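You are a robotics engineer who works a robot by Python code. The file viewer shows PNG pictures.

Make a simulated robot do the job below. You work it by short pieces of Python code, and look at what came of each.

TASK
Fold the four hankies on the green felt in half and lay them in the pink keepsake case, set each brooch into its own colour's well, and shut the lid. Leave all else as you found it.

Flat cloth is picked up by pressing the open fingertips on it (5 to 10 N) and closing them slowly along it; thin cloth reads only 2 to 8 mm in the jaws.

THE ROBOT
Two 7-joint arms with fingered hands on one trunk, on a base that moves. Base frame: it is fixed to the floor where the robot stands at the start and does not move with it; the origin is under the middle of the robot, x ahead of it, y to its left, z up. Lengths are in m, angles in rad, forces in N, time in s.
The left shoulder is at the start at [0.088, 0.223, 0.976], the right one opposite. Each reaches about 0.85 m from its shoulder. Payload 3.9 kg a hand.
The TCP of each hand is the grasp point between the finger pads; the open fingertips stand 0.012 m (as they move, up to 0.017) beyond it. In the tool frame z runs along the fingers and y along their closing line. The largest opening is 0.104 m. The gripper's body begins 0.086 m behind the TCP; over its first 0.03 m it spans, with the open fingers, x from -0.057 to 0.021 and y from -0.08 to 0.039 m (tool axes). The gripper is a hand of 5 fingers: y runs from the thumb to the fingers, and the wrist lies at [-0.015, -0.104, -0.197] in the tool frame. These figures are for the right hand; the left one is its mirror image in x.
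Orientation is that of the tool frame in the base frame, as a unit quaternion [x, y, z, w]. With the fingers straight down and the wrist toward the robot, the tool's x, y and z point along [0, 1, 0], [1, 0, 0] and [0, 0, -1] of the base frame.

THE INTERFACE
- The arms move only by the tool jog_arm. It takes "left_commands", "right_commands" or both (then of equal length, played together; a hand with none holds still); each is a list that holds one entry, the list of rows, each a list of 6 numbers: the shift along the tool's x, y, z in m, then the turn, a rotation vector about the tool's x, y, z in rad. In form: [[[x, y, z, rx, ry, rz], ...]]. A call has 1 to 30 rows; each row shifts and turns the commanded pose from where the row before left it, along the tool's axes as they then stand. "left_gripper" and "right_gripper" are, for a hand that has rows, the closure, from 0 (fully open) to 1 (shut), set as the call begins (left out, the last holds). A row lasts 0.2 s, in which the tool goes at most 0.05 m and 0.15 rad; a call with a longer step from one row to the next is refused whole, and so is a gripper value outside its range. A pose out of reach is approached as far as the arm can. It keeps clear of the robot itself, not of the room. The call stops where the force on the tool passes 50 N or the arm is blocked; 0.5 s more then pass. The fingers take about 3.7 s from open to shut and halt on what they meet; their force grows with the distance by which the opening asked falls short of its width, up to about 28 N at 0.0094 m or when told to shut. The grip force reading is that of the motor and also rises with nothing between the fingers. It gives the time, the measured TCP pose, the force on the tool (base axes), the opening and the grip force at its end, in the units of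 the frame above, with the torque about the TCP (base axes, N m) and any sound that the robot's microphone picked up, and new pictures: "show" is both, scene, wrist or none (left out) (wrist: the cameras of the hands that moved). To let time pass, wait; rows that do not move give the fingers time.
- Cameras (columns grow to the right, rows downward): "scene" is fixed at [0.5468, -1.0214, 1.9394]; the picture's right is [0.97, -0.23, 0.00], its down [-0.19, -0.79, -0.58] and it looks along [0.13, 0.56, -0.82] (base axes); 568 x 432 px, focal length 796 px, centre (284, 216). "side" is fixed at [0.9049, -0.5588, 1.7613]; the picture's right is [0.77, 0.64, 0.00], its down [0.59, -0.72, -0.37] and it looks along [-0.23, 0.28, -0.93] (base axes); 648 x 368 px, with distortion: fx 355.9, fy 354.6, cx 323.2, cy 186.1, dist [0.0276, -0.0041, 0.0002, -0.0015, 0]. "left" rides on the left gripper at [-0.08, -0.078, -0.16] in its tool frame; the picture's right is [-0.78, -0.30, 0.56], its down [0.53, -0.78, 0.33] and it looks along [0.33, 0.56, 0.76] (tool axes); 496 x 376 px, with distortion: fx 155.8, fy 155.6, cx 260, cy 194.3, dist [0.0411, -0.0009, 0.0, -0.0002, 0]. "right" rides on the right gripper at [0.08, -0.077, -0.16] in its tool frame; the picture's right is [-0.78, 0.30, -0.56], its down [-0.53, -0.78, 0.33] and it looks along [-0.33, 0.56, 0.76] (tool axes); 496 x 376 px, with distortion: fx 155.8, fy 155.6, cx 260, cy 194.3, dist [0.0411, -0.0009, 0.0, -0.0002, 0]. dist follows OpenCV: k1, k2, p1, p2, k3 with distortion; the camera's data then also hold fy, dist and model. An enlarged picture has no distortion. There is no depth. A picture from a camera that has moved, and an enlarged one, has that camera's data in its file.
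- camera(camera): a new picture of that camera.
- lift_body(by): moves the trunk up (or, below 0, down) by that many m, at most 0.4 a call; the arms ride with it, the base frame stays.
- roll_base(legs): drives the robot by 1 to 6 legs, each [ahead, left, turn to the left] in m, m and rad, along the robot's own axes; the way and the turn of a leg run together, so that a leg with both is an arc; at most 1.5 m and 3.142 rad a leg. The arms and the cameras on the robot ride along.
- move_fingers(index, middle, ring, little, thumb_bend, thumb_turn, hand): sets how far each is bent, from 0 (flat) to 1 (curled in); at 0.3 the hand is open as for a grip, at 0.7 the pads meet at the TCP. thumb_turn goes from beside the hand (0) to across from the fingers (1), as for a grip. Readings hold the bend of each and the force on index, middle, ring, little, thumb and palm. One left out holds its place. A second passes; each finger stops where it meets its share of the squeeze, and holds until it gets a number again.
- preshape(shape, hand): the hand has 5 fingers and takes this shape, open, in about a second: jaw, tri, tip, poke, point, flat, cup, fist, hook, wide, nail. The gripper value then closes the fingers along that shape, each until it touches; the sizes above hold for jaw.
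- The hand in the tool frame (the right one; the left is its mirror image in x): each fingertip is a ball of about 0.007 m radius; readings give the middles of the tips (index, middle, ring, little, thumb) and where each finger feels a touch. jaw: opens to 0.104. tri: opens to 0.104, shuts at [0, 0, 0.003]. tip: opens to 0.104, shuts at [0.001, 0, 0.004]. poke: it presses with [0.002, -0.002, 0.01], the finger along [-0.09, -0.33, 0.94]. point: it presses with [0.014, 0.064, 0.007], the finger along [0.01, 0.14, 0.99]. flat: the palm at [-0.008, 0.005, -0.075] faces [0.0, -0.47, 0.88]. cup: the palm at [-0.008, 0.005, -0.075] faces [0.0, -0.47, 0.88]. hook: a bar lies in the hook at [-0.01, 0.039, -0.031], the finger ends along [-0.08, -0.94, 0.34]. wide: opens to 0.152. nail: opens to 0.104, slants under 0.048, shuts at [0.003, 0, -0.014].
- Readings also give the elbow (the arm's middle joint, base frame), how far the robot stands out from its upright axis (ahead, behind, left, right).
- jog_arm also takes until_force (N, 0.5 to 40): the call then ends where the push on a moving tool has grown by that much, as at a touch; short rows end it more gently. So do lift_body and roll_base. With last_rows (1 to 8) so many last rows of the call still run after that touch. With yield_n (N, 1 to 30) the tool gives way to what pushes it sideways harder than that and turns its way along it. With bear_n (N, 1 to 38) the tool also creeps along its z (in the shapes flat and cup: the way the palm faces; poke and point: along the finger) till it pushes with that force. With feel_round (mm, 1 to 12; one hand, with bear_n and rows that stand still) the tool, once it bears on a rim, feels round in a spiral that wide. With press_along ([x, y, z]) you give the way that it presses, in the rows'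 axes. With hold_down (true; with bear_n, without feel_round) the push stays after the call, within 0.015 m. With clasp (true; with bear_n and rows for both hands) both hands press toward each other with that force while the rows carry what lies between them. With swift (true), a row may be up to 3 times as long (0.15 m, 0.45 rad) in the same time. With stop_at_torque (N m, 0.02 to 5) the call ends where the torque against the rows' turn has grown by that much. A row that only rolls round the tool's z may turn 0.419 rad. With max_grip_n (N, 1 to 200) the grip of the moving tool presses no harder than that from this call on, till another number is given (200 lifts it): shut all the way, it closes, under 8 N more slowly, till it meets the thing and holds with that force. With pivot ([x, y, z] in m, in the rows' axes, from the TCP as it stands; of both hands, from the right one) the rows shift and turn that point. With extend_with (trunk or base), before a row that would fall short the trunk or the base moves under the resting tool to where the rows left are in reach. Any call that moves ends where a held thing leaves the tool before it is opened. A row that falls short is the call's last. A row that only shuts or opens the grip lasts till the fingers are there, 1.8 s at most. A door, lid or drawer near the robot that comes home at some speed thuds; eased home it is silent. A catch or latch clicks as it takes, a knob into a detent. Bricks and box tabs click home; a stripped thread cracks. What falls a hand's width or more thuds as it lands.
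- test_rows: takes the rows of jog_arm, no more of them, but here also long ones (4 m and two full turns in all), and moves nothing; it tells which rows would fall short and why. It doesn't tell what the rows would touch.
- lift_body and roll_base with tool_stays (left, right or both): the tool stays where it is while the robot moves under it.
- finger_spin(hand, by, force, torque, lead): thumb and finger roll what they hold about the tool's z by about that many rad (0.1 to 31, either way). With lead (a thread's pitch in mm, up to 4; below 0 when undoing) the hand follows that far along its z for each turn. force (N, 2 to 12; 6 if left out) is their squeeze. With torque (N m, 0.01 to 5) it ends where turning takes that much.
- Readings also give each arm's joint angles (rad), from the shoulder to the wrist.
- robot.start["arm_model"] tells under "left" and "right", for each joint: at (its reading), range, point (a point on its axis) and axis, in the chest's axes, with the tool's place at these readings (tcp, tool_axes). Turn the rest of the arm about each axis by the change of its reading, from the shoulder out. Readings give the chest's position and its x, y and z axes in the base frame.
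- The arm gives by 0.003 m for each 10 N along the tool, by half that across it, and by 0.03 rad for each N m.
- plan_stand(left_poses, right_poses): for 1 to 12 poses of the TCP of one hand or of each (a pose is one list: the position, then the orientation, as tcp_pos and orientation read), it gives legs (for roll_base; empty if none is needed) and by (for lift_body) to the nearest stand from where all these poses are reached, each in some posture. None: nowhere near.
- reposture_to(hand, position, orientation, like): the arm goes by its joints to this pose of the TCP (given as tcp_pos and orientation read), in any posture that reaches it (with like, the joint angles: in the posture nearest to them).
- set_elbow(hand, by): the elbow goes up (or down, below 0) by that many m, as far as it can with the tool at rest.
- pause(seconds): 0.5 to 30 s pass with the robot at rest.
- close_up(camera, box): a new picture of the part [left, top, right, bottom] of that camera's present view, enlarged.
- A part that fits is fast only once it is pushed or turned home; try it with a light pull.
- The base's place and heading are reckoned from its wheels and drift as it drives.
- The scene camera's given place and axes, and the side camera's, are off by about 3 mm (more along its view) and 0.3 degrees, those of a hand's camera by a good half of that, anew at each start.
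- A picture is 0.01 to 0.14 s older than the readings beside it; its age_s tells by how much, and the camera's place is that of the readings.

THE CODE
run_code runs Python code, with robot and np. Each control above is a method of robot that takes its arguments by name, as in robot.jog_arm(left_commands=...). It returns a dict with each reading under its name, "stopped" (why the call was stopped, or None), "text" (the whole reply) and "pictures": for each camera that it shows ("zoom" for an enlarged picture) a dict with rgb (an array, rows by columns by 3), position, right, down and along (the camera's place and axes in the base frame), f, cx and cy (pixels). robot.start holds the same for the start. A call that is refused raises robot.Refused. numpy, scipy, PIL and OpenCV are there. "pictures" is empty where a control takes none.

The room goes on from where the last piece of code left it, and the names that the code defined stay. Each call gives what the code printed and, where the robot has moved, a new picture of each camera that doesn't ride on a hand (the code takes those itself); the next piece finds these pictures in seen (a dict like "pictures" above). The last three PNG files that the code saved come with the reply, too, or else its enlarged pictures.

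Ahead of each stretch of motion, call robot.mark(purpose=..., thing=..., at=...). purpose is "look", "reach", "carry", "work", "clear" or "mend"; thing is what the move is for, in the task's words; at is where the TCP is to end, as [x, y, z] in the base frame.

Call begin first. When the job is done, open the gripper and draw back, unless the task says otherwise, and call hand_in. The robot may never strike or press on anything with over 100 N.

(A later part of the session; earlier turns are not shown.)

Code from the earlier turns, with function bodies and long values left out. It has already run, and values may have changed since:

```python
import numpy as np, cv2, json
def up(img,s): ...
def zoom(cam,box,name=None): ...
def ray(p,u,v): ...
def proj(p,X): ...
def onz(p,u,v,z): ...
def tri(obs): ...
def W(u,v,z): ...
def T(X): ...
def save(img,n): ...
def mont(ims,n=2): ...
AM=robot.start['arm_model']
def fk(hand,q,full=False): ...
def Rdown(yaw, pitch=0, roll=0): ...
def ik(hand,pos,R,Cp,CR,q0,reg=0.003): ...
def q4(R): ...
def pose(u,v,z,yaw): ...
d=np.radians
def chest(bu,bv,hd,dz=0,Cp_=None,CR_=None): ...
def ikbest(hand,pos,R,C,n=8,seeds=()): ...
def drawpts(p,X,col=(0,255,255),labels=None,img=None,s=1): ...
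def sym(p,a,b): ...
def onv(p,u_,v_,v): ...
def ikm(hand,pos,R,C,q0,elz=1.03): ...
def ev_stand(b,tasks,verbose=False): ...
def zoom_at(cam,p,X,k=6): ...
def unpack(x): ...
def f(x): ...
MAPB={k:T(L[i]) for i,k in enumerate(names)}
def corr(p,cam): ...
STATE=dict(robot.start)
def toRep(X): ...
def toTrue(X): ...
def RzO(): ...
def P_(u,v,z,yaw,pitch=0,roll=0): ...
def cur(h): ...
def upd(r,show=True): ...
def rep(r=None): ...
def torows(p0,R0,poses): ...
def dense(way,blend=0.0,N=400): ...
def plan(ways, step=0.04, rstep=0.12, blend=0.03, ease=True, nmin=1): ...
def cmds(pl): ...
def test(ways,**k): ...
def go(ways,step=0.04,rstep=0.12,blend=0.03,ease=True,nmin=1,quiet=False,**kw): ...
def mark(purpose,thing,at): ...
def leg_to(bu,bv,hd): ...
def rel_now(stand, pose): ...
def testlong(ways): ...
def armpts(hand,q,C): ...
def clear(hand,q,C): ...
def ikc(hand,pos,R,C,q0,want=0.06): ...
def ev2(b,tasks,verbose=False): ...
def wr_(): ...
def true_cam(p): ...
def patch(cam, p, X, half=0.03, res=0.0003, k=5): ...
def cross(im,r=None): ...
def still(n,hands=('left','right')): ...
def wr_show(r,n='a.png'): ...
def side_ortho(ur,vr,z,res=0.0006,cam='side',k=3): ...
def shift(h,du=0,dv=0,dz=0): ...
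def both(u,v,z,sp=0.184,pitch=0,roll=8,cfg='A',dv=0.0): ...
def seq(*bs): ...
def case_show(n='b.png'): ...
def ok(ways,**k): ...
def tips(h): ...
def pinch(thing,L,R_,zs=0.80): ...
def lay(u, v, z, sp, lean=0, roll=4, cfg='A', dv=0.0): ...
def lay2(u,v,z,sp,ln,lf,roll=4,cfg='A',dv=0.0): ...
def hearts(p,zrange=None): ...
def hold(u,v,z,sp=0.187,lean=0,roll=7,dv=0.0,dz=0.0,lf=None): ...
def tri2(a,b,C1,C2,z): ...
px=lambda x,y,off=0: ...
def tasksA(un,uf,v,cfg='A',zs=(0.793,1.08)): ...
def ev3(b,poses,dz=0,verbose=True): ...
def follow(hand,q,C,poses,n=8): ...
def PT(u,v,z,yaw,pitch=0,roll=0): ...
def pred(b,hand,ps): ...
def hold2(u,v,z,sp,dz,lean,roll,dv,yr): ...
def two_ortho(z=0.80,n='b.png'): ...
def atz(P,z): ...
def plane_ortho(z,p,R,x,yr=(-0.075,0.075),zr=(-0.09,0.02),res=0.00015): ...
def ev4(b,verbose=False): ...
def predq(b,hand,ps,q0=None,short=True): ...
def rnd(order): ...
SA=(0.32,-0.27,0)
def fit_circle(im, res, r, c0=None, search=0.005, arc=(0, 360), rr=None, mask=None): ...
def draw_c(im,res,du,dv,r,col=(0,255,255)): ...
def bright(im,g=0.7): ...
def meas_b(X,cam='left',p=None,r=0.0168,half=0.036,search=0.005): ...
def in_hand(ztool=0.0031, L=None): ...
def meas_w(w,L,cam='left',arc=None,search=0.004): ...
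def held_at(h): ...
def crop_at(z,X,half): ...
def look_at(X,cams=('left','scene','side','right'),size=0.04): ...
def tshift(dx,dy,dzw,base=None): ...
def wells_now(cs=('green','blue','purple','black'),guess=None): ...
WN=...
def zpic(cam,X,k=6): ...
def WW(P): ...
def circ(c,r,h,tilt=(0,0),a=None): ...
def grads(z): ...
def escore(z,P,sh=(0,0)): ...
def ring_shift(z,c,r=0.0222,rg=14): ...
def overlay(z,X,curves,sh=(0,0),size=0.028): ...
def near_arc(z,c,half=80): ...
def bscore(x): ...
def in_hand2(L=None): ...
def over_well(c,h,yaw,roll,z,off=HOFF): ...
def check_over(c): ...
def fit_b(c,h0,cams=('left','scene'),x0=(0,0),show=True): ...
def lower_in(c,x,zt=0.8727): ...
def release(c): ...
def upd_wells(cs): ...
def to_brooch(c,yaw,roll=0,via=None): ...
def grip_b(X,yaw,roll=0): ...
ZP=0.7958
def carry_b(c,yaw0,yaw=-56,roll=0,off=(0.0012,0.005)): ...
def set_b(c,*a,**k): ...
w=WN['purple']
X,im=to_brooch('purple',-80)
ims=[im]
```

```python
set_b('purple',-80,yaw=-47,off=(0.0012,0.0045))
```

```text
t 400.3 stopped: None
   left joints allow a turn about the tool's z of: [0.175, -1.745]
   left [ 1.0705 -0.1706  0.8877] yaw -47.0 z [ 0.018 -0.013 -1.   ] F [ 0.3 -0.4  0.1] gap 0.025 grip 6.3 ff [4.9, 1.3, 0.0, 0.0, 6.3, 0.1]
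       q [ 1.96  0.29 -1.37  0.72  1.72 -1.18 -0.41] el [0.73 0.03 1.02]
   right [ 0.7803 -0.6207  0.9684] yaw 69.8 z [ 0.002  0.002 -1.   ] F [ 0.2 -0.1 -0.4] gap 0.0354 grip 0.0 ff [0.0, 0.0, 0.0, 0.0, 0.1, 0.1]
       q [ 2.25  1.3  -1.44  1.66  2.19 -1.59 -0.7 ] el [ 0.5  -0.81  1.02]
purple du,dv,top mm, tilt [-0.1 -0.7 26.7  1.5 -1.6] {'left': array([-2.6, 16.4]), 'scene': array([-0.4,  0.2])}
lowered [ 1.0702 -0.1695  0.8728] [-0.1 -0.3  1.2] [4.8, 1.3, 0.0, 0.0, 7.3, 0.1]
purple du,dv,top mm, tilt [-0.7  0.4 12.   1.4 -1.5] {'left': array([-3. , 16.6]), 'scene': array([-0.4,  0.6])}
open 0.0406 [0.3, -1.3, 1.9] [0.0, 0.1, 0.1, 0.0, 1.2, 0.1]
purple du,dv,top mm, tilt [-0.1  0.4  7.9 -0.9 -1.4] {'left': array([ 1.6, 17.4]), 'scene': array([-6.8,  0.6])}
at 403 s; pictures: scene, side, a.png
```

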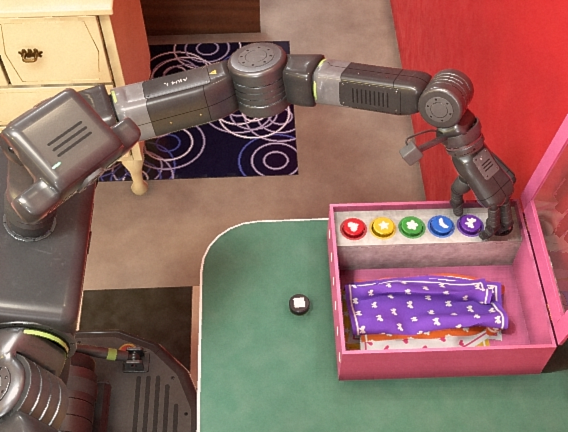

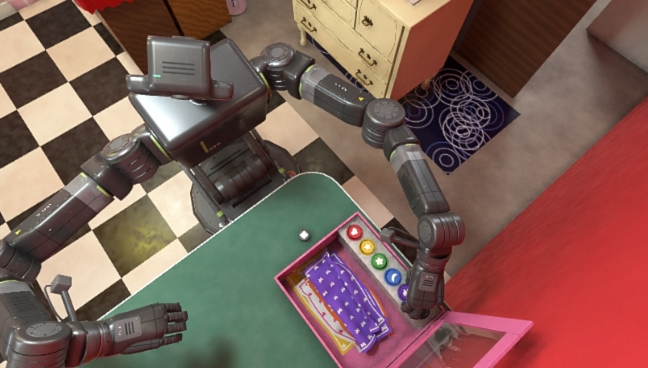

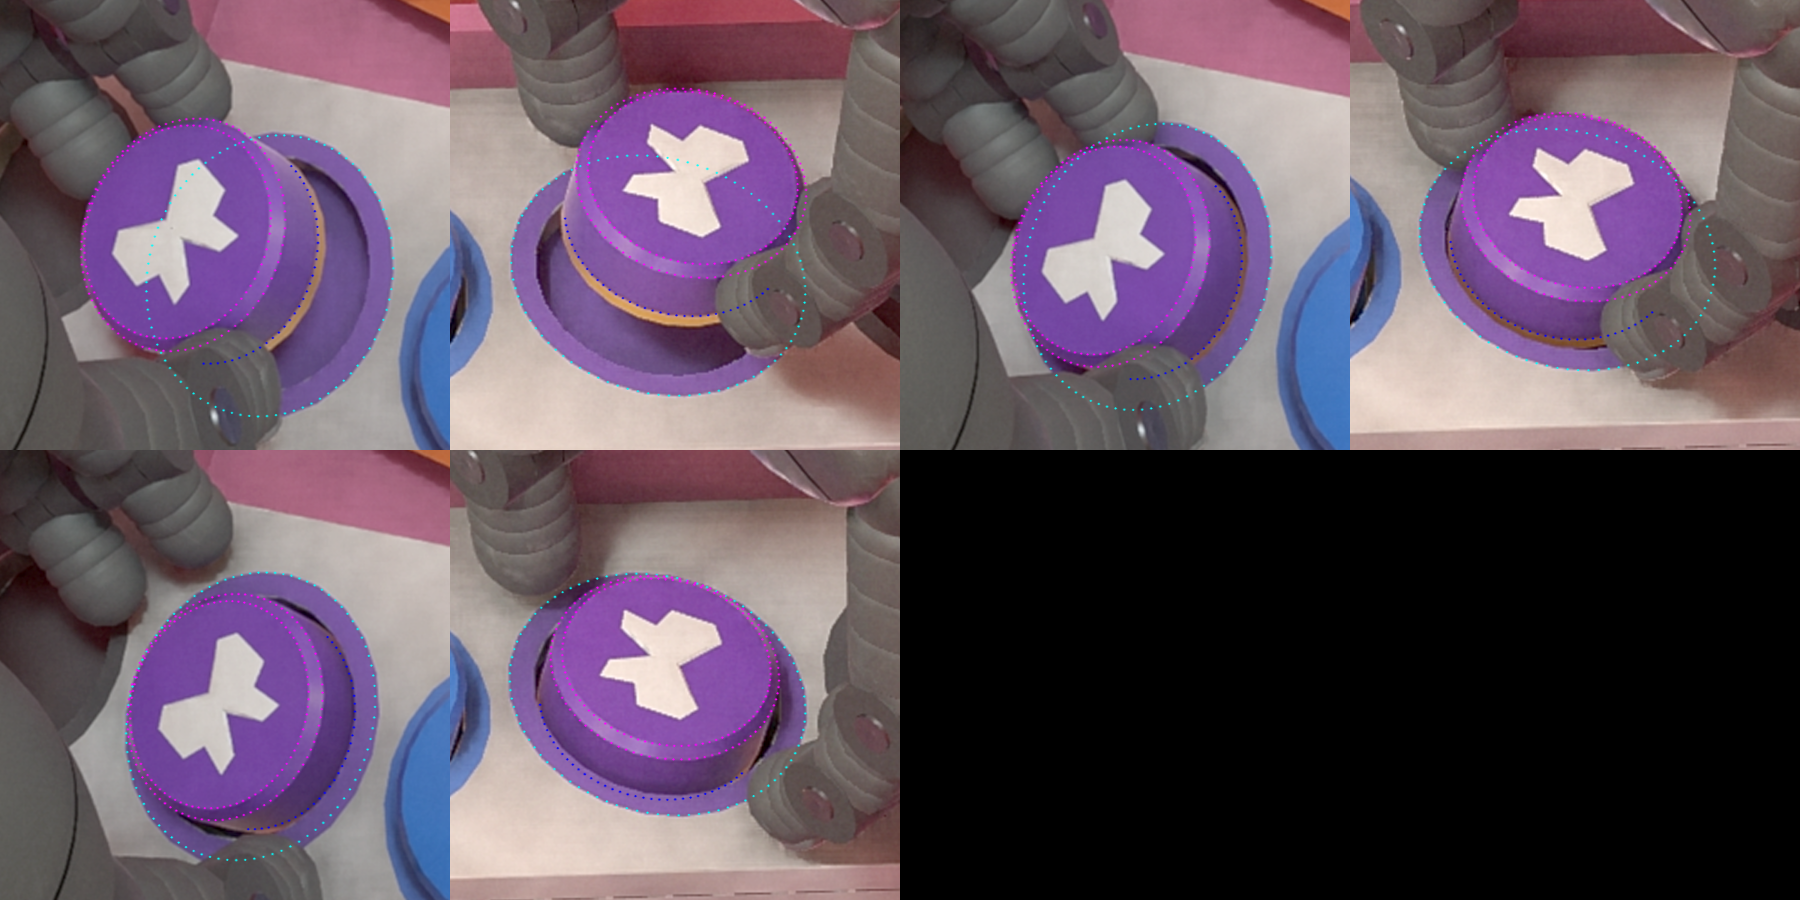

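```python
b=MAPB['black']; w=WN['black']
q=predq(SA,'left',[(1.07,-0.171,0.912,-47,-1,0),(0.8,-0.25,0.912,-75,-1,14),(b[0],b[1],0.84,-85,-1,17),(b[0],b[1],0.796,-85,-1,17),(b[0],b[1],0.91,-85,-1,17),(1.05,-0.19,0.91,-60,-1,17),(w[0],w[1]+.005,0.90,-58,-1,17),(w[0],w[1]+.005,0.874,-58,-1,17)])
p=T(toTrue(cur('left')[0]))
ways={'left':[shift('left',0.0,-0.0015,0.912-p[2]),P_(0.80,-0.26,0.912,-80,-1,15),P_(b[0],b[1],0.87,-85,-1,17),P_(b[0],b[1],0.84,-85,-1,17)]}
if ok(ways,blend=0.015):
    mark('reach','black brooch',P_(b[0],b[1],ZP,-85)[0])
    go(ways,blend=0.015)
    X,im=meas_b(b-[0,0,0.0006]); print(X.round(4))
    upd_wells(('red','yellow','black')); print(WN)
    save(np.hstack([cv2.resize(im,(600,600))]+look_at([0.80,-0.28,0.89],('scene','right'),0.07)),'a.png')
```

```text
[  1.07   -0.171   0.912 -47.     -1.      0.   ] [ 2.01  0.19 -1.35  0.53  1.74 -1.24 -0.5 ] e 0.0 m 0.49 tab 0.169 el [ 0.72 -0.    1.03]
[  0.8    -0.25    0.912 -75.     -1.     14.   ] [ 2.04  0.64 -1.36  1.99  1.57 -1.15  0.05] e 0.0 m 0.52 tab 0.171 el [0.67 0.13 1.03]
[  0.783  -0.272   0.84  -85.     -1.     17.   ] [ 1.9   0.63 -1.44  2.09  1.42 -1.02 -0.05] e 0.0 m 0.43 tab 0.104 el [0.68 0.13 0.99]
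[  0.783  -0.272   0.796 -85.     -1.     17.   ] [ 1.82  0.63 -1.5   2.1   1.3  -0.96 -0.03] e 0.0 m 0.41 tab 0.06 el [0.68 0.13 0.97]
[  0.783  -0.272   0.91  -85.     -1.     17.   ] [ 2.02  0.6  -1.35  2.02  1.6  -1.12 -0.09] e 0.0 m 0.49 tab 0.168 el [0.68 0.12 1.03]
[  1.05  -0.19   0.91 -60.    -1.    17.  ] [ 1.99  0.35 -1.39  0.99  1.58 -1.11 -0.49] e 0.0 m 0.75 tab 0.163 el [0.72 0.04 1.02]
[  1.118  -0.171   0.9   -58.     -1.     17.   ] [ 2.01 -0.01 -1.31  0.17  1.68 -1.13 -0.97] e 0.001 m 0.14 tab 0.163 el [ 0.73 -0.07  1.03]
[  1.118  -0.171   0.874 -58.     -1.     17.   ] [ 1.96  0.05 -1.33  0.3   1.66 -1.09 -0.92] e 0.0 m 0.26 tab 0.138 el [ 0.73 -0.05  1.02]
t 406.7 stopped: None
   left joints allow a turn about the tool's z of: [3.142, -2.618]
   left [ 0.7836 -0.2722  0.8405] yaw -84.7 z [ 0.291  0.008 -0.957] F [ 0.5 -0.2  0.6] gap 0.039 grip 0.2 ff [0.0, 0.0, 0.1, 0.0, 0.0, 0.0]
       q [ 1.91  0.64 -1.44  2.12  1.41 -1.02 -0.02] el [0.68 0.13 1.  ]
   right [ 0.7802 -0.6207  0.9684] yaw 69.8 z [ 0.002  0.002 -1.   ] F [ 0.2 -0.2 -0.1] gap 0.0354 grip 0.0 ff [0.0, 0.0, 0.0, 0.1, 0.0, 0.0]
       q [ 2.25  1.3  -1.44  1.66  2.19 -1.59 -0.7 ] el [ 0.5  -0.81  1.02]
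[ 0.7841 -0.2705  0.7932]
case moved mm [-2. -0.] deg -0.0
{'red': array([ 0.8754, -0.1741,  0.86  ]), 'yellow': array([ 0.9235, -0.1744,  0.86  ]), 'green': array([ 0.9716, -0.1748,  0.86  ]), 'blue': array([ 1.0196, -0.1752,  0.86  ]), 'purple': array([ 1.0677, -0.1756,  0.86  ]), 'black': array([ 1.1157, -0.176 ,  0.86  ])}
at 407 s; pictures: scene, side, a.png
```

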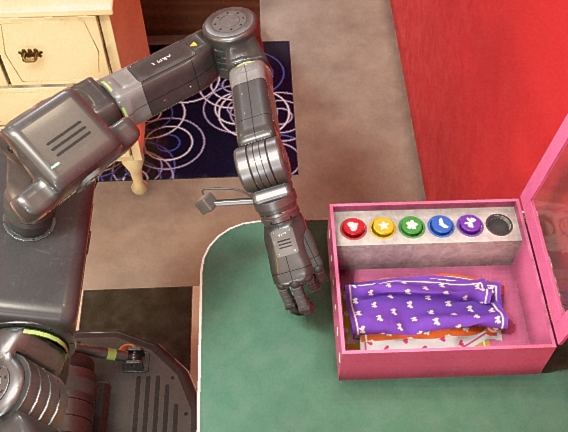

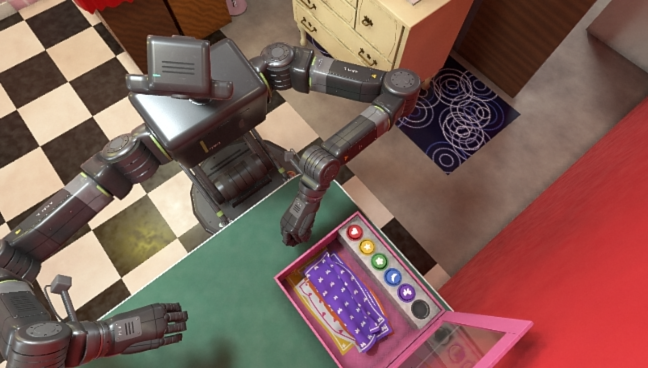

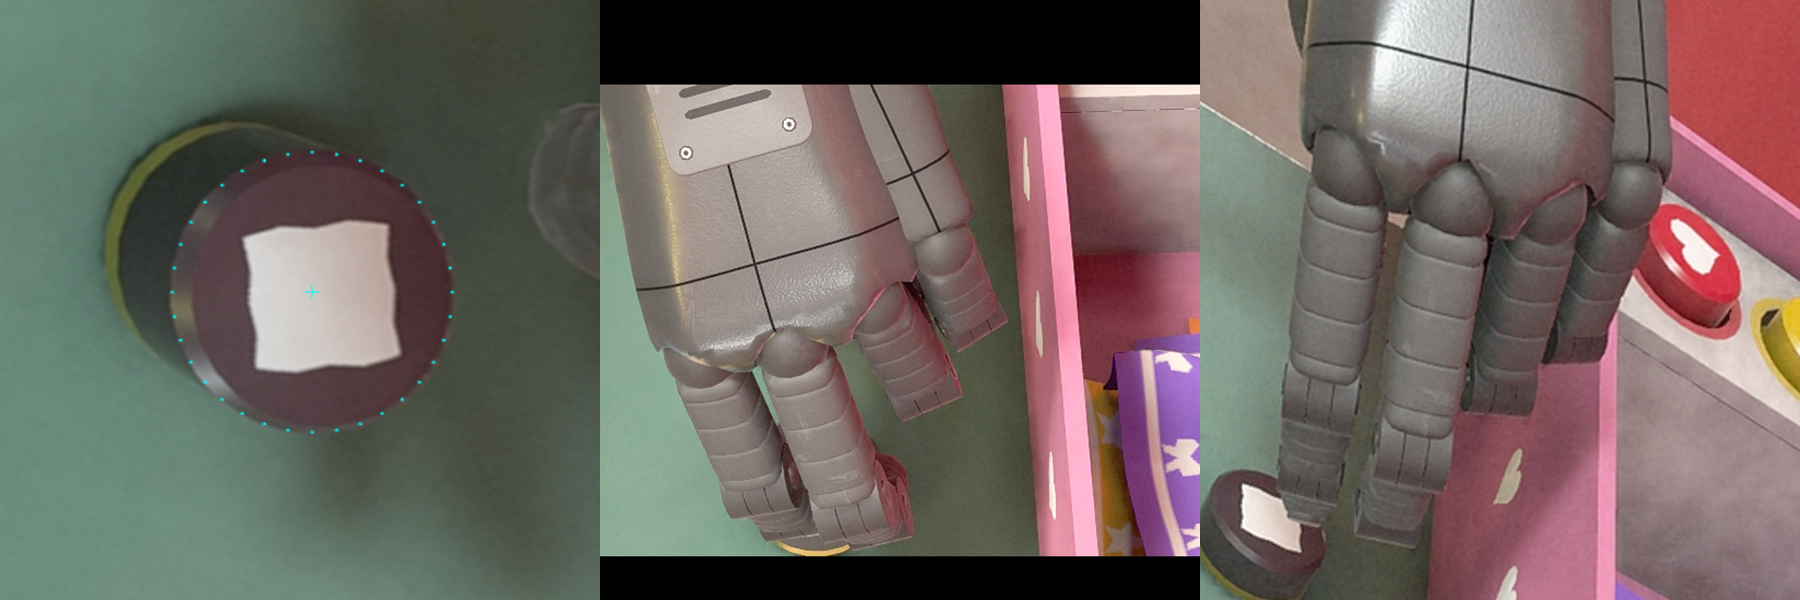

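```python
def crop_obs(z,X,size,x,y):
    Xw=W(*X); half=size*z['f']/proj(z,Xw)[1][0]; c=proj(z,Xw)[0][0]
    return (z,c[0]+(x-300)*half/300,c[1]+(y-300)*half/300)
Xc=[0.80,-0.28,0.89]; z1,z2=zpic('scene',Xc),zpic('right',Xc); p,R=cur('left')
for nm,a,b_ in (('little PIP outer',(408,321),(404,361)),('little PIP inner',(357,352),(358,363)),('little knuckle outer',(373,212),(470,165)),('ring PIP outer',(363,395),(332,415)),('middle PIP outer',(275,500),(250,437))):
    X_,e=tri([crop_obs(z1,Xc,0.07,*a),crop_obs(z2,Xc,0.07,*b_)]); print(nm,T(X_).round(4),e,(R.T@(toRep(X_)-p)).round(4))
Rr=robot.camera(camera='right')['pictures']['right']
zr=true_cam(zoom('right',[300,20,496,200])); up(bright(zr['rgb']),3).save('a.png')
pc=robot.camera(camera='scene')['pictures']['scene']; ps=robot.camera(camera='side')['pictures']['side']
zs=corr(zoom('side',[410,280,566,368]),'side'); up(zs['rgb'],2).save('b.png')
zc=corr(zoom('scene',[420,80,568,380]),'scene'); up(zc['rgb'],2).save('c.png')
print(zr['rgb'].shape,zs['rgb'].shape,zc['rgb'].shape)
```

```text
little PIP outer [ 0.824  -0.2915  0.898 ] [0.0, 0.0] [ 0.0533  0.0241 -0.0435]
little PIP inner [ 0.8123 -0.2985  0.8962] [0.5, 0.5] [ 0.0409  0.0299 -0.0451]
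little knuckle outer [ 0.8136 -0.2873  0.9404] [0.9, 0.9] [ 0.0561  0.0198 -0.087 ]
ring PIP outer [ 0.8133 -0.3026  0.8839] [0.1, 0.1] [ 0.038   0.0338 -0.0332]
middle PIP outer [ 0.7907 -0.3317  0.8887] [0.4, 0.4] [ 0.0151  0.0608 -0.0445]
(375, 496, 3) (372, 648, 3) (432, 568, 3)
at 407 s; pictures: a.png, b.png, c.png
```

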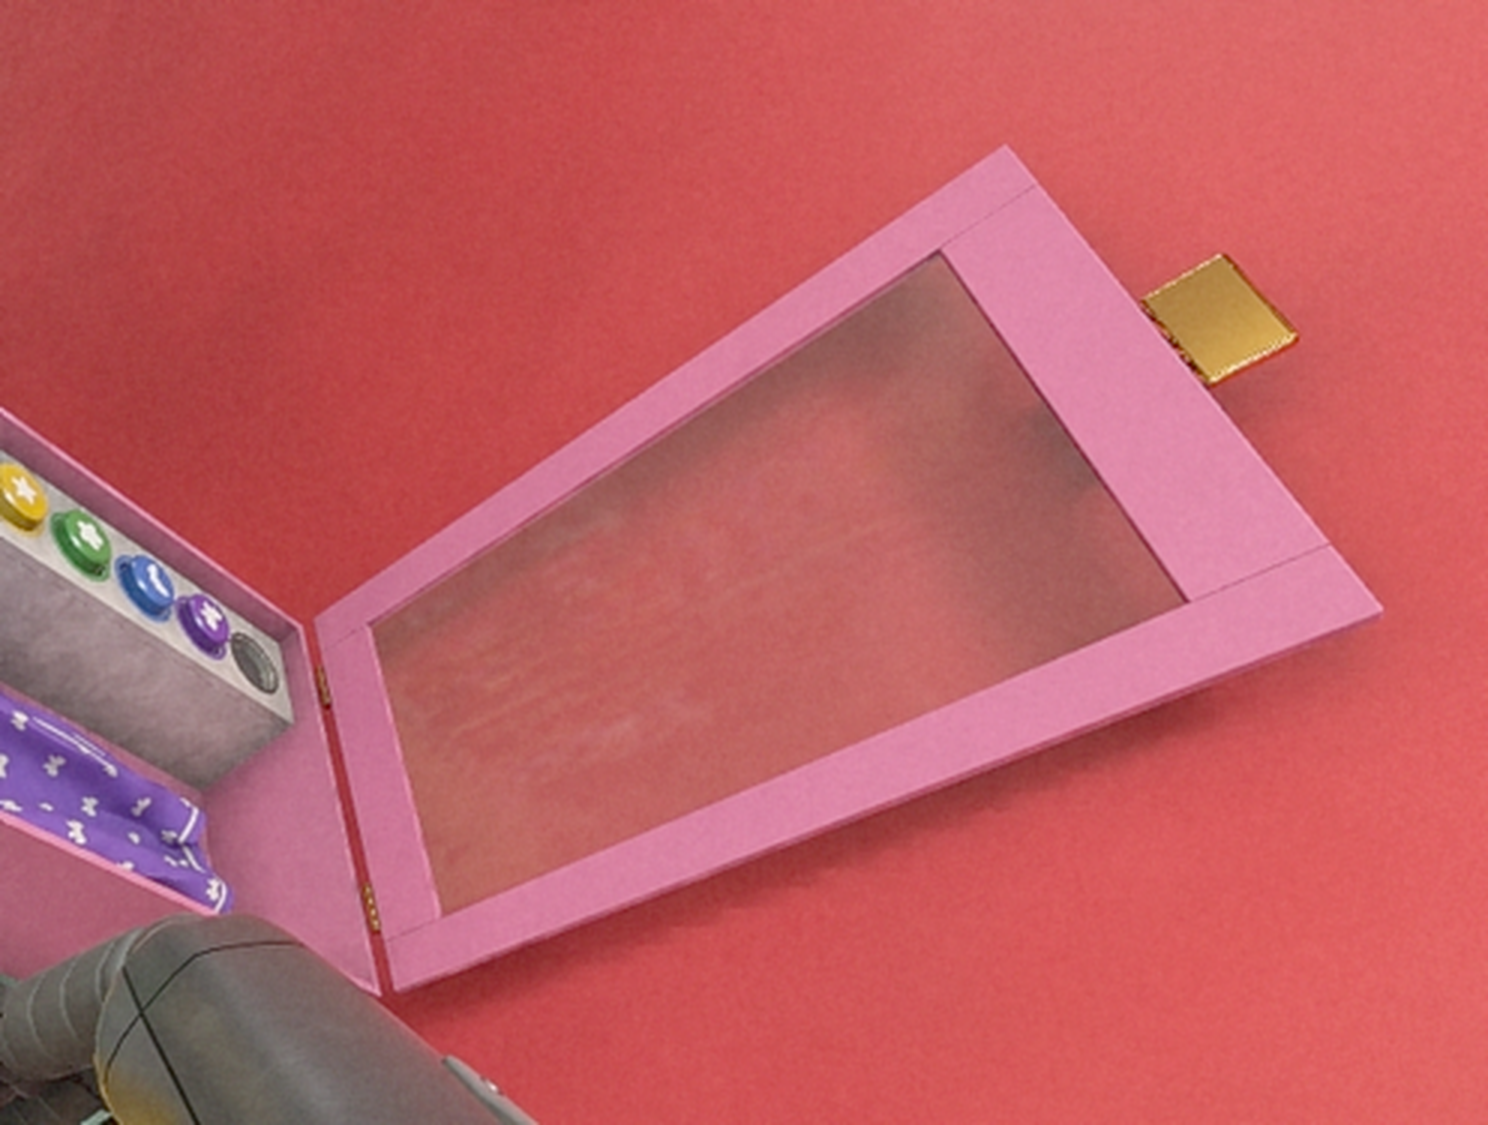

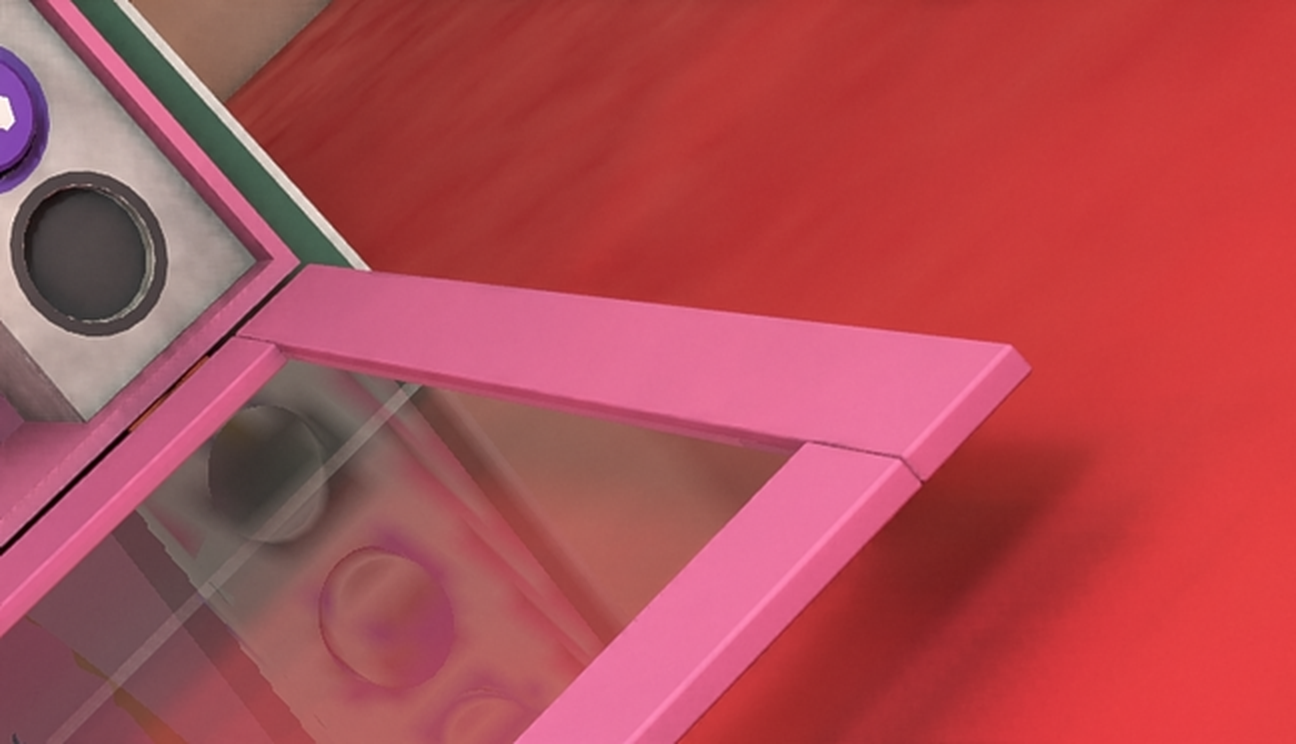

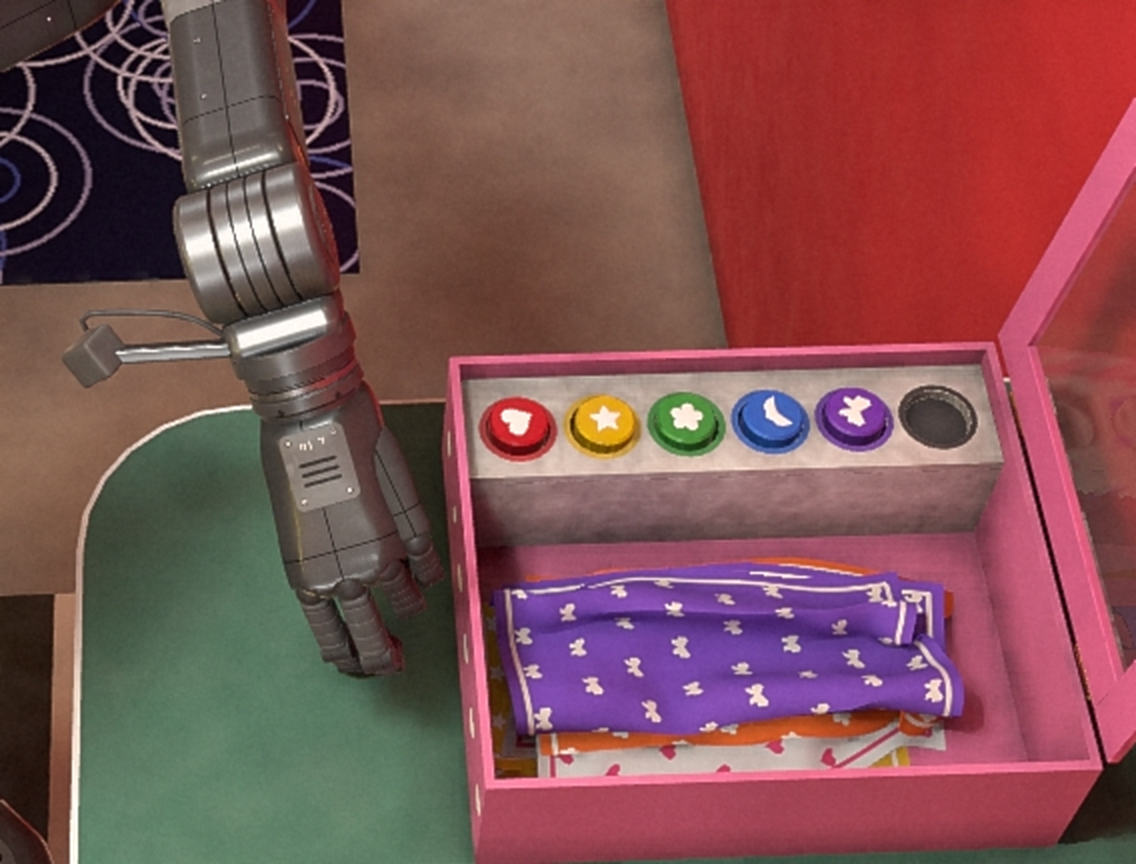

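```python
def o_(z,x,y,k): return (z,(x+0.5)/k-0.5,(y+0.5)/k-0.5)
pts={'lid bottom left':[o_(zr,316,620,3),o_(zs,308,264,2),o_(zc,1000,334,2)],
'lid top left':[o_(zr,1005,144,3),o_(zs,1008,344,2)],
'lid bottom right':[o_(zr,396,990,3),o_(zc,1108,760,2)],
'case far left outer':[o_(zr,303,627,3),o_(zs,300,262,2),o_(zc,995,341,2)],
'case far right outer':[o_(zr,380,995,3),o_(zc,1101,769,2)],
'glass top left':[o_(zr,940,250,3),o_(zs,806,442,2)],
'glass bottom left':[o_(zr,371,624,3),o_(zs,279,343,2),o_(zc,1029,346,2)]}
LP={}
for k,v in pts.items():
    X_,e=tri(v); LP[k]=T(X_); print(k,T(X_).round(4),e)
A,B,C=[W(*LP[k]) for k in ('lid bottom left','lid top left','lid bottom right')]
n=np.cross(B-A,C-A); n/=np.linalg.norm(n); print('normal',T(n).round(3),'len',np.linalg.norm(B-A).round(4),'angle',np.degrees(np.arctan2(T(B-A)[2],-T(B-A)[0])).round(1))
def onpl(ob,off=0):
    o,dd=ray(*ob); return T(o+dd*((A+n*off-o)@n)/(dd@n))
for k,ob in (('top right',o_(zr,1381,607,3)),('tab base L',o_(zr,1142,300,3)),('tab base R',o_(zr,1210,384,3)),('tab tip L',o_(zr,1224,254,3)),('tab tip R',o_(zr,1298,338,3)),('glass top right',o_(zr,1189,602,3))):
    print(k,onpl(ob).round(4))
print('back top left',T(onz(*o_(zs,1031,368,2),LP['lid top left'][2]-0.001)).round(4))
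for k,ob in (('near left',o_(zc,449,357,2)),('near right',o_(zc,483,787,2)),('far inner left',o_(zs,272,259,2))): print(k,T(onz(*ob,0.875)).round(4))
# room wall foot
for ob in (o_(zc,666,0,2),o_(zc,729,345,2),o_(zs,330,0,2),o_(zs,228,103,2)): print('wall',T(onz(*ob,0)).round(3))
```

```text
lid bottom left [ 1.1522 -0.1355  0.8844] [3.5, 1.5, 2.1]
lid top left [ 1.1832 -0.1338  1.1934] [3.4, 3.4]
lid bottom right [ 1.1502 -0.4026  0.8846] [2.4, 2.4]
case far left outer [ 1.1517 -0.1342  0.8757] [3.9, 1.8, 2.1]
case far right outer [ 1.1485 -0.403   0.8765] [3.0, 3.0]
glass top left [ 1.1804 -0.1641  1.1644] [2.9, 2.9]
glass bottom left [ 1.1554 -0.1649  0.9141] [3.3, 1.1, 2.3]
normal [ 0.995 -0.008 -0.1  ] len 0.3105 angle 95.7
top right [ 1.1812 -0.3987  1.1941]
tab base L [ 1.1826 -0.2413  1.1957]
tab base R [ 1.1822 -0.2909  1.1956]
tab tip L [ 1.1845 -0.2416  1.2151]
tab tip R [ 1.1841 -0.2907  1.2148]
glass top right [ 1.1785 -0.37    1.1649]
back top left [ 1.1911 -0.1358  1.1924]
near left [ 0.8385 -0.1326  0.875 ]
near right [ 0.8351 -0.4017  0.875 ]
far inner left [ 1.1473 -0.141   0.875 ]
wall [1.223 1.008 0.   ]
wall [1.223 0.504 0.   ]
wall [1.221 0.223 0.   ]
wall [1.224 0.137 0.   ]
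at 407 s; pictures: none, as the robot has not moved
```

```python
for k in ('lid bottom left','case far left outer','glass bottom left'):
    X_,e=tri(pts[k][1:]); print(k,T(X_).round(4),e)
    # the right camera's miss
    o,dd=ray(*pts[k][0]); m=(X_-o)-dd*((X_-o)@dd); print('   miss',T(m).round(4))
def onv_(ob,v):
    o,dd=ray(*ob); o=T(o); dd=T(dd); return o+dd*(v-o[1])/dd[1]
for k,ob in (('top left',o_(zs,1008,344,2)),('back top left',o_(zs,1031,368,2)),('bottom left',o_(zs,308,264,2)),('edge scene',o_(zc,1136,97,2)),('bottom scene',o_(zc,1000,334,2))): print(k,onv_(ob,-0.1365).round(4))
L=robot.camera(camera='left')['pictures']['left']; up(L['rgb'],3).save('a.png')
```

```text
lid bottom left [ 1.1532 -0.1373  0.8854] [0.4, 0.4]
   miss [ 0.0041 -0.0035  0.0003]
case far left outer [ 1.1527 -0.1363  0.8772] [0.3, 0.3]
   miss [ 0.0046 -0.0037  0.0007]
glass bottom left [ 1.1573 -0.1648  0.9109] [0.3, 0.3]
   miss [ 0.0026 -0.0038 -0.0033]
top left [ 1.1854 -0.1365  1.1941]
back top left [ 1.1905 -0.1365  1.194 ]
bottom left [ 1.1531 -0.1365  0.8832]
edge scene [ 1.1742 -0.1365  1.0824]
bottom scene [ 1.1541 -0.1365  0.884 ]
at 407 s; pictures: a.png
```

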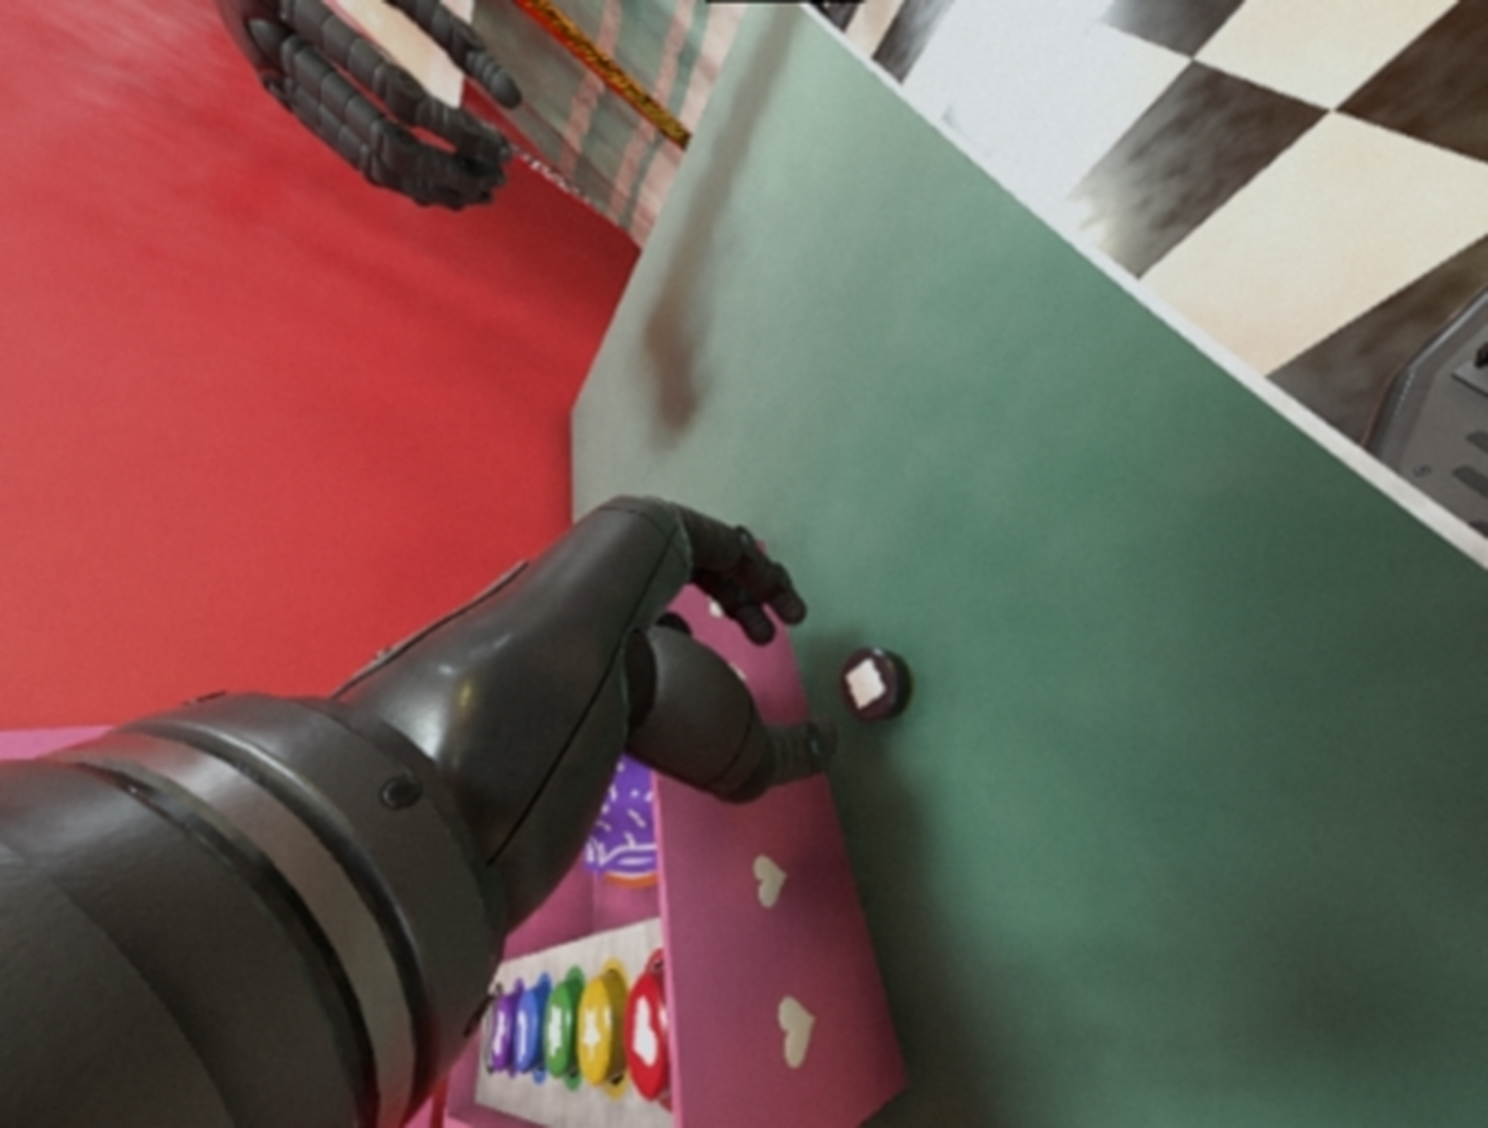

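```python
HG=np.array([1.154,0.880])
def lid_pose(phi,Rm,yaw,pitch,v=-0.27,dn=0.0,PF=None):
    PF=PF or PT
    a=d(phi); m=HG+Rm*np.array([-np.cos(a),np.sin(a)])+dn*np.array([np.sin(a),np.cos(a)])
    R=Rdown(d(yaw),d(pitch),0); zt=T(R[:,2]); X=np.array([m[0],v,m[1]])-0.004*zt
    return PF(X[0],X[1],X[2],yaw,pitch)
lo,hi=np.array(AM['left']['range']).T
def evalstand(bu,bv,hd,lift,y0,y1,verbose=False):
    C=chest(bu,bv,d(hd)); q0=STATE['left_joint angles']
    o=follow('left',q0,C,[PT(1.0,-0.2,0.92,-70,-1,23),PT(1.117,-0.171,0.874,-68,-1,23)],n=3)
    ob=follow('left',o[0][0],C,[PT(1.117,-0.171,0.874,-118,-1,17)],n=4)
    C2=chest(bu,bv,d(hd),lift)
    ps=[PT(1.03,-0.22,1.05,-40,-15,10)]+[lid_pose(ph,0.32,y0+(y1-y0)*(96-ph)/96,-28-27*(96-ph)/96) for ph in (96,72,48,24,0)]
    o2=follow('left',o[1][0],C2,ps,n=3)
    mg=lambda q: np.min(np.minimum(q-lo,hi-q))
    print((bu,bv,hd,lift,y0,y1),'black A e%.3f m%.2f q4 %.2f'%(o[1][1],mg(o[1][0]),o[1][0][3]),'| -118 e%.3f m%.2f q4 %.2f'%(ob[0][1],mg(ob[0][0]),ob[0][0][3]),'| lid e%.3f'%max(e for q,e in o2[1:]),[round(mg(q),2) for q,e in o2[1:]],'q4',o2[1][0][3].round(2),o2[-1][0][3].round(2),'tab',clear('left',o2[-1][0],C2)[2].round(3))
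    if verbose:
        for q,e in o2: print('   ',q.round(2),round(e,3),T(C2[1]@fk('left',q,True)[2][3]+C2[0]).round(2))
for s in [(0.40,-0.33,0,0.12),(0.44,-0.33,0,0.08),(0.44,-0.39,0,0.05),(0.47,-0.36,0,0.0),(0.47,-0.30,-10,0.0),(0.47,-0.27,-20,0.0),(0.44,-0.27,-20,0.0),(0.47,-0.20,-25,0.0)]:
    evalstand(*s,0,-55)
```

```text
(0.4, -0.33, 0, 0.12, 0, -55) black A e0.000 m0.97 q4 1.21 | -118 e0.015 m0.10 q4 0.14 | lid e0.012 [np.float64(0.57), np.float64(0.78), np.float64(0.23), np.float64(0.02), np.float64(0.23)] q4 0.9 2.28 tab 0.064
(0.44, -0.33, 0, 0.08, 0, -55) black A e0.000 m0.98 q4 1.43 | -118 e0.000 m0.31 q4 0.60 | lid e0.042 [np.float64(0.62), np.float64(0.72), np.float64(0.16), np.float64(0.02), np.float64(0.04)] q4 1.03 2.48 tab 0.053
(0.44, -0.39, 0, 0.05, 0, -55) black A e0.000 m0.96 q4 1.41 | -118 e0.000 m0.23 q4 0.47 | lid e0.031 [np.float64(0.64), np.float64(0.66), np.float64(0.21), np.float64(0.02), np.float64(0.03)] q4 1.01 2.48 tab 0.064
(0.47, -0.36, 0, 0.0, 0, -55) black A e0.000 m0.94 q4 1.57 | -118 e0.000 m0.35 q4 0.87 | lid e0.041 [np.float64(0.53), np.float64(0.53), np.float64(0.25), np.float64(0.02), np.float64(0.02)] q4 0.94 2.49 tab 0.021
(0.47, -0.3, -10, 0.0, 0, -55) black A e0.000 m0.76 q4 1.75 | -118 e0.000 m0.47 q4 1.17 | lid e0.065 [np.float64(0.51), np.float64(0.5), np.float64(0.18), np.float64(0.02), np.float64(0.02)] q4 1.07 2.49 tab 0.019
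(0.47, -0.27, -20, 0.0, 0, -55) black A e0.000 m0.62 q4 1.89 | -118 e0.000 m0.55 q4 1.37 | lid e0.091 [np.float64(0.45), np.float64(0.38), np.float64(0.12), np.float64(0.02), np.float64(0.02)] q4 1.22 2.49 tab 0.034
(0.44, -0.27, -20, 0.0, 0, -55) black A e0.000 m0.75 q4 1.77 | -118 e0.000 m0.49 q4 1.20 | lid e0.068 [np.float64(0.52), np.float64(0.44), np.float64(0.18), np.float64(0.02), np.float64(0.02)] q4 1.08 2.49 tab 0.016
(0.47, -0.2, -25, 0.0, 0, -55) black A e0.000 m0.58 q4 1.93 | -118 e0.000 m0.63 q4 1.45 | lid e0.095 [np.float64(0.41), np.float64(0.3), np.float64(0.17), np.float64(0.02), np.float64(0.02)] q4 1.15 2.49 tab -0.08
at 407 s; pictures: none, as the robot has not moved
```

```python
PH=[96,80,64,48,32,16,0]
def ev2(bu,bv,hd,Y,Pi,lift=0,verbose=False):
    C=chest(bu,bv,d(hd)); q0=STATE['left_joint angles']
    o=follow('left',q0,C,[PT(1.0,-0.2,0.92,-70,-1,23),PT(1.117,-0.171,0.874,-68,-1,23)],n=3)
    C2=chest(bu,bv,d(hd),lift)
    ps=[PT(1.03,-0.22,1.05,-40,-15,10)]+[lid_pose(ph,0.322,y,p_) for ph,y,p_ in zip(PH,Y,Pi)]
    o2=follow('left',o[1][0],C2,ps,n=3)
    mg=lambda q: float(np.min(np.minimum(q-lo,hi-q)))
    print((bu,bv,hd,lift),'black e%.3f m%.2f'%(o[1][1],mg(o[1][0])),'| lid e%.3f'%max(e for q,e in o2[1:]),[round(mg(q),2) for q,e in o2[1:]],'q4',o2[1][0][3].round(2),o2[-1][0][3].round(2),'tab',clear('left',o2[-1][0],C2)[2].round(3))
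    if verbose:
        for q,e in o2: print('   ',q.round(2),round(e,3),T(C2[1]@fk('left',q,True)[2][3]+C2[0]).round(2))
Y=[0,-12,-26,-40,-50,-55,-55]; Pi=[-35,-38,-42,-46,-49,-51,-52]
for s in [(0.38,-0.33,0),(0.38,-0.40,0),(0.39,-0.44,0),(0.40,-0.40,5),(0.41,-0.40,10),(0.43,-0.42,15),(0.36,-0.42,-5)]:
    ev2(*s,Y,Pi)
ev2(0.385,-0.41,0,Y,Pi,verbose=True)
```

```text
(0.38, -0.33, 0, 0) black e0.000 m0.93 | lid e0.003 [0.13, 0.58, 0.65, 0.54, 0.29, 0.12, 0.09] q4 0.17 2.42 tab 0.039
(0.38, -0.4, 0, 0) black e0.000 m0.92 | lid e0.001 [0.43, 0.6, 0.67, 0.55, 0.33, 0.18, 0.15] q4 0.46 2.37 tab 0.076
(0.39, -0.44, 0, 0) black e0.000 m0.90 | lid e0.012 [0.6, 0.61, 0.69, 0.55, 0.34, 0.21, 0.02] q4 0.64 2.37 tab 0.087
(0.4, -0.4, 5, 0) black e0.000 m0.93 | lid e0.001 [0.41, 0.6, 0.67, 0.55, 0.32, 0.17, 0.14] q4 0.45 2.38 tab 0.076
(0.41, -0.4, 10, 0) black e0.000 m0.81 | lid e0.002 [0.18, 0.59, 0.67, 0.58, 0.35, 0.2, 0.17] q4 0.21 2.35 tab 0.076
(0.43, -0.42, 15, 0) black e0.000 m0.74 | lid e0.001 [0.19, 0.59, 0.68, 0.59, 0.37, 0.22, 0.19] q4 0.26 2.32 tab 0.067
(0.36, -0.42, -5, 0) black e0.000 m0.90 | lid e0.008 [0.46, 0.6, 0.68, 0.58, 0.36, 0.22, 0.02] q4 0.5 2.34 tab 0.084
(0.385, -0.41, 0, 0) black e0.000 m0.92 | lid e0.000 [0.51, 0.6, 0.68, 0.54, 0.32, 0.18, 0.15] q4 0.55 2.37 tab 0.076
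    [ 2.17  0.78 -1.3   1.46  1.56 -1.19  0.02] 0.0 [0.7  0.03 1.06]
    [ 2.37  0.15 -1.42  0.55  1.13 -0.98  0.48] 0.0 [ 0.75 -0.16  1.14]
    [ 2.37  0.54 -1.37  1.25  1.15 -1.03  0.63] 0.0 [ 0.72 -0.04  1.12]
    [ 2.29  0.83 -1.28  1.67  1.28 -0.92  0.6 ] 0.0 [0.68 0.04 1.08]
    [ 2.15  1.09 -1.22  1.97  1.47 -0.69  0.44] 0.0 [0.63 0.09 1.03]
    [ 1.96  1.32 -1.22  2.19  1.71 -0.43  0.15] 0.0 [0.57 0.12 0.99]
    [ 1.64  1.47 -1.2   2.34  2.14 -0.19 -0.47] 0.0 [0.52 0.14 0.97]
    [ 0.54  1.42 -0.41  2.37  2.7  -0.11 -1.34] 0.0 [0.5  0.14 0.92]
at 407 s; pictures: none, as the robot has not moved
```

```python
ZP=0.7962
g=grip_b((0.7841-0.0014,-0.2708),-85,23)
print(g,STATE['left_fingertips'],tips('left').round(4))
X2,h,im0=in_hand2(); print(X2.round(4),h.round(4))
save(np.hstack([cv2.resize(im0,(600,600))]+look_at(X2,('left','right'),0.035)),'a.png')
```

```text
down [ 0.7835 -0.2676  0.7964] [0.3, -0.4, 0.3] [0.0, 0.0, 0.1, 0.1, 0.0, 0.1]
grip 0.0274 [2.8, 1.7, 0.0, 0.0, 4.4, 0.0] [[-0.0072, 0.0164, 0.0036], [0.0063, 0.0142, 0.0026], None, None, [-0.0007, -0.0179, 0.0027]]
True [[-0.0087, 0.0209, 0.0047], [0.0086, 0.02, 0.0047], [0.0253, -0.007, -0.06], [0.0363, -0.0078, -0.0661], [0.0002, -0.0234, 0.003]] [[ 0.7792 -0.2892  0.7894]
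 [ 0.795  -0.2868  0.7961]
 [ 0.7829 -0.2598  0.8618]
 [ 0.7905 -0.2582  0.8717]
 [ 0.7828 -0.2444  0.7938]]
[ 0.7828 -0.269   0.7953] [-0.0013  0.0012  0.0011]
at 410 s; pictures: scene, side, a.png
```

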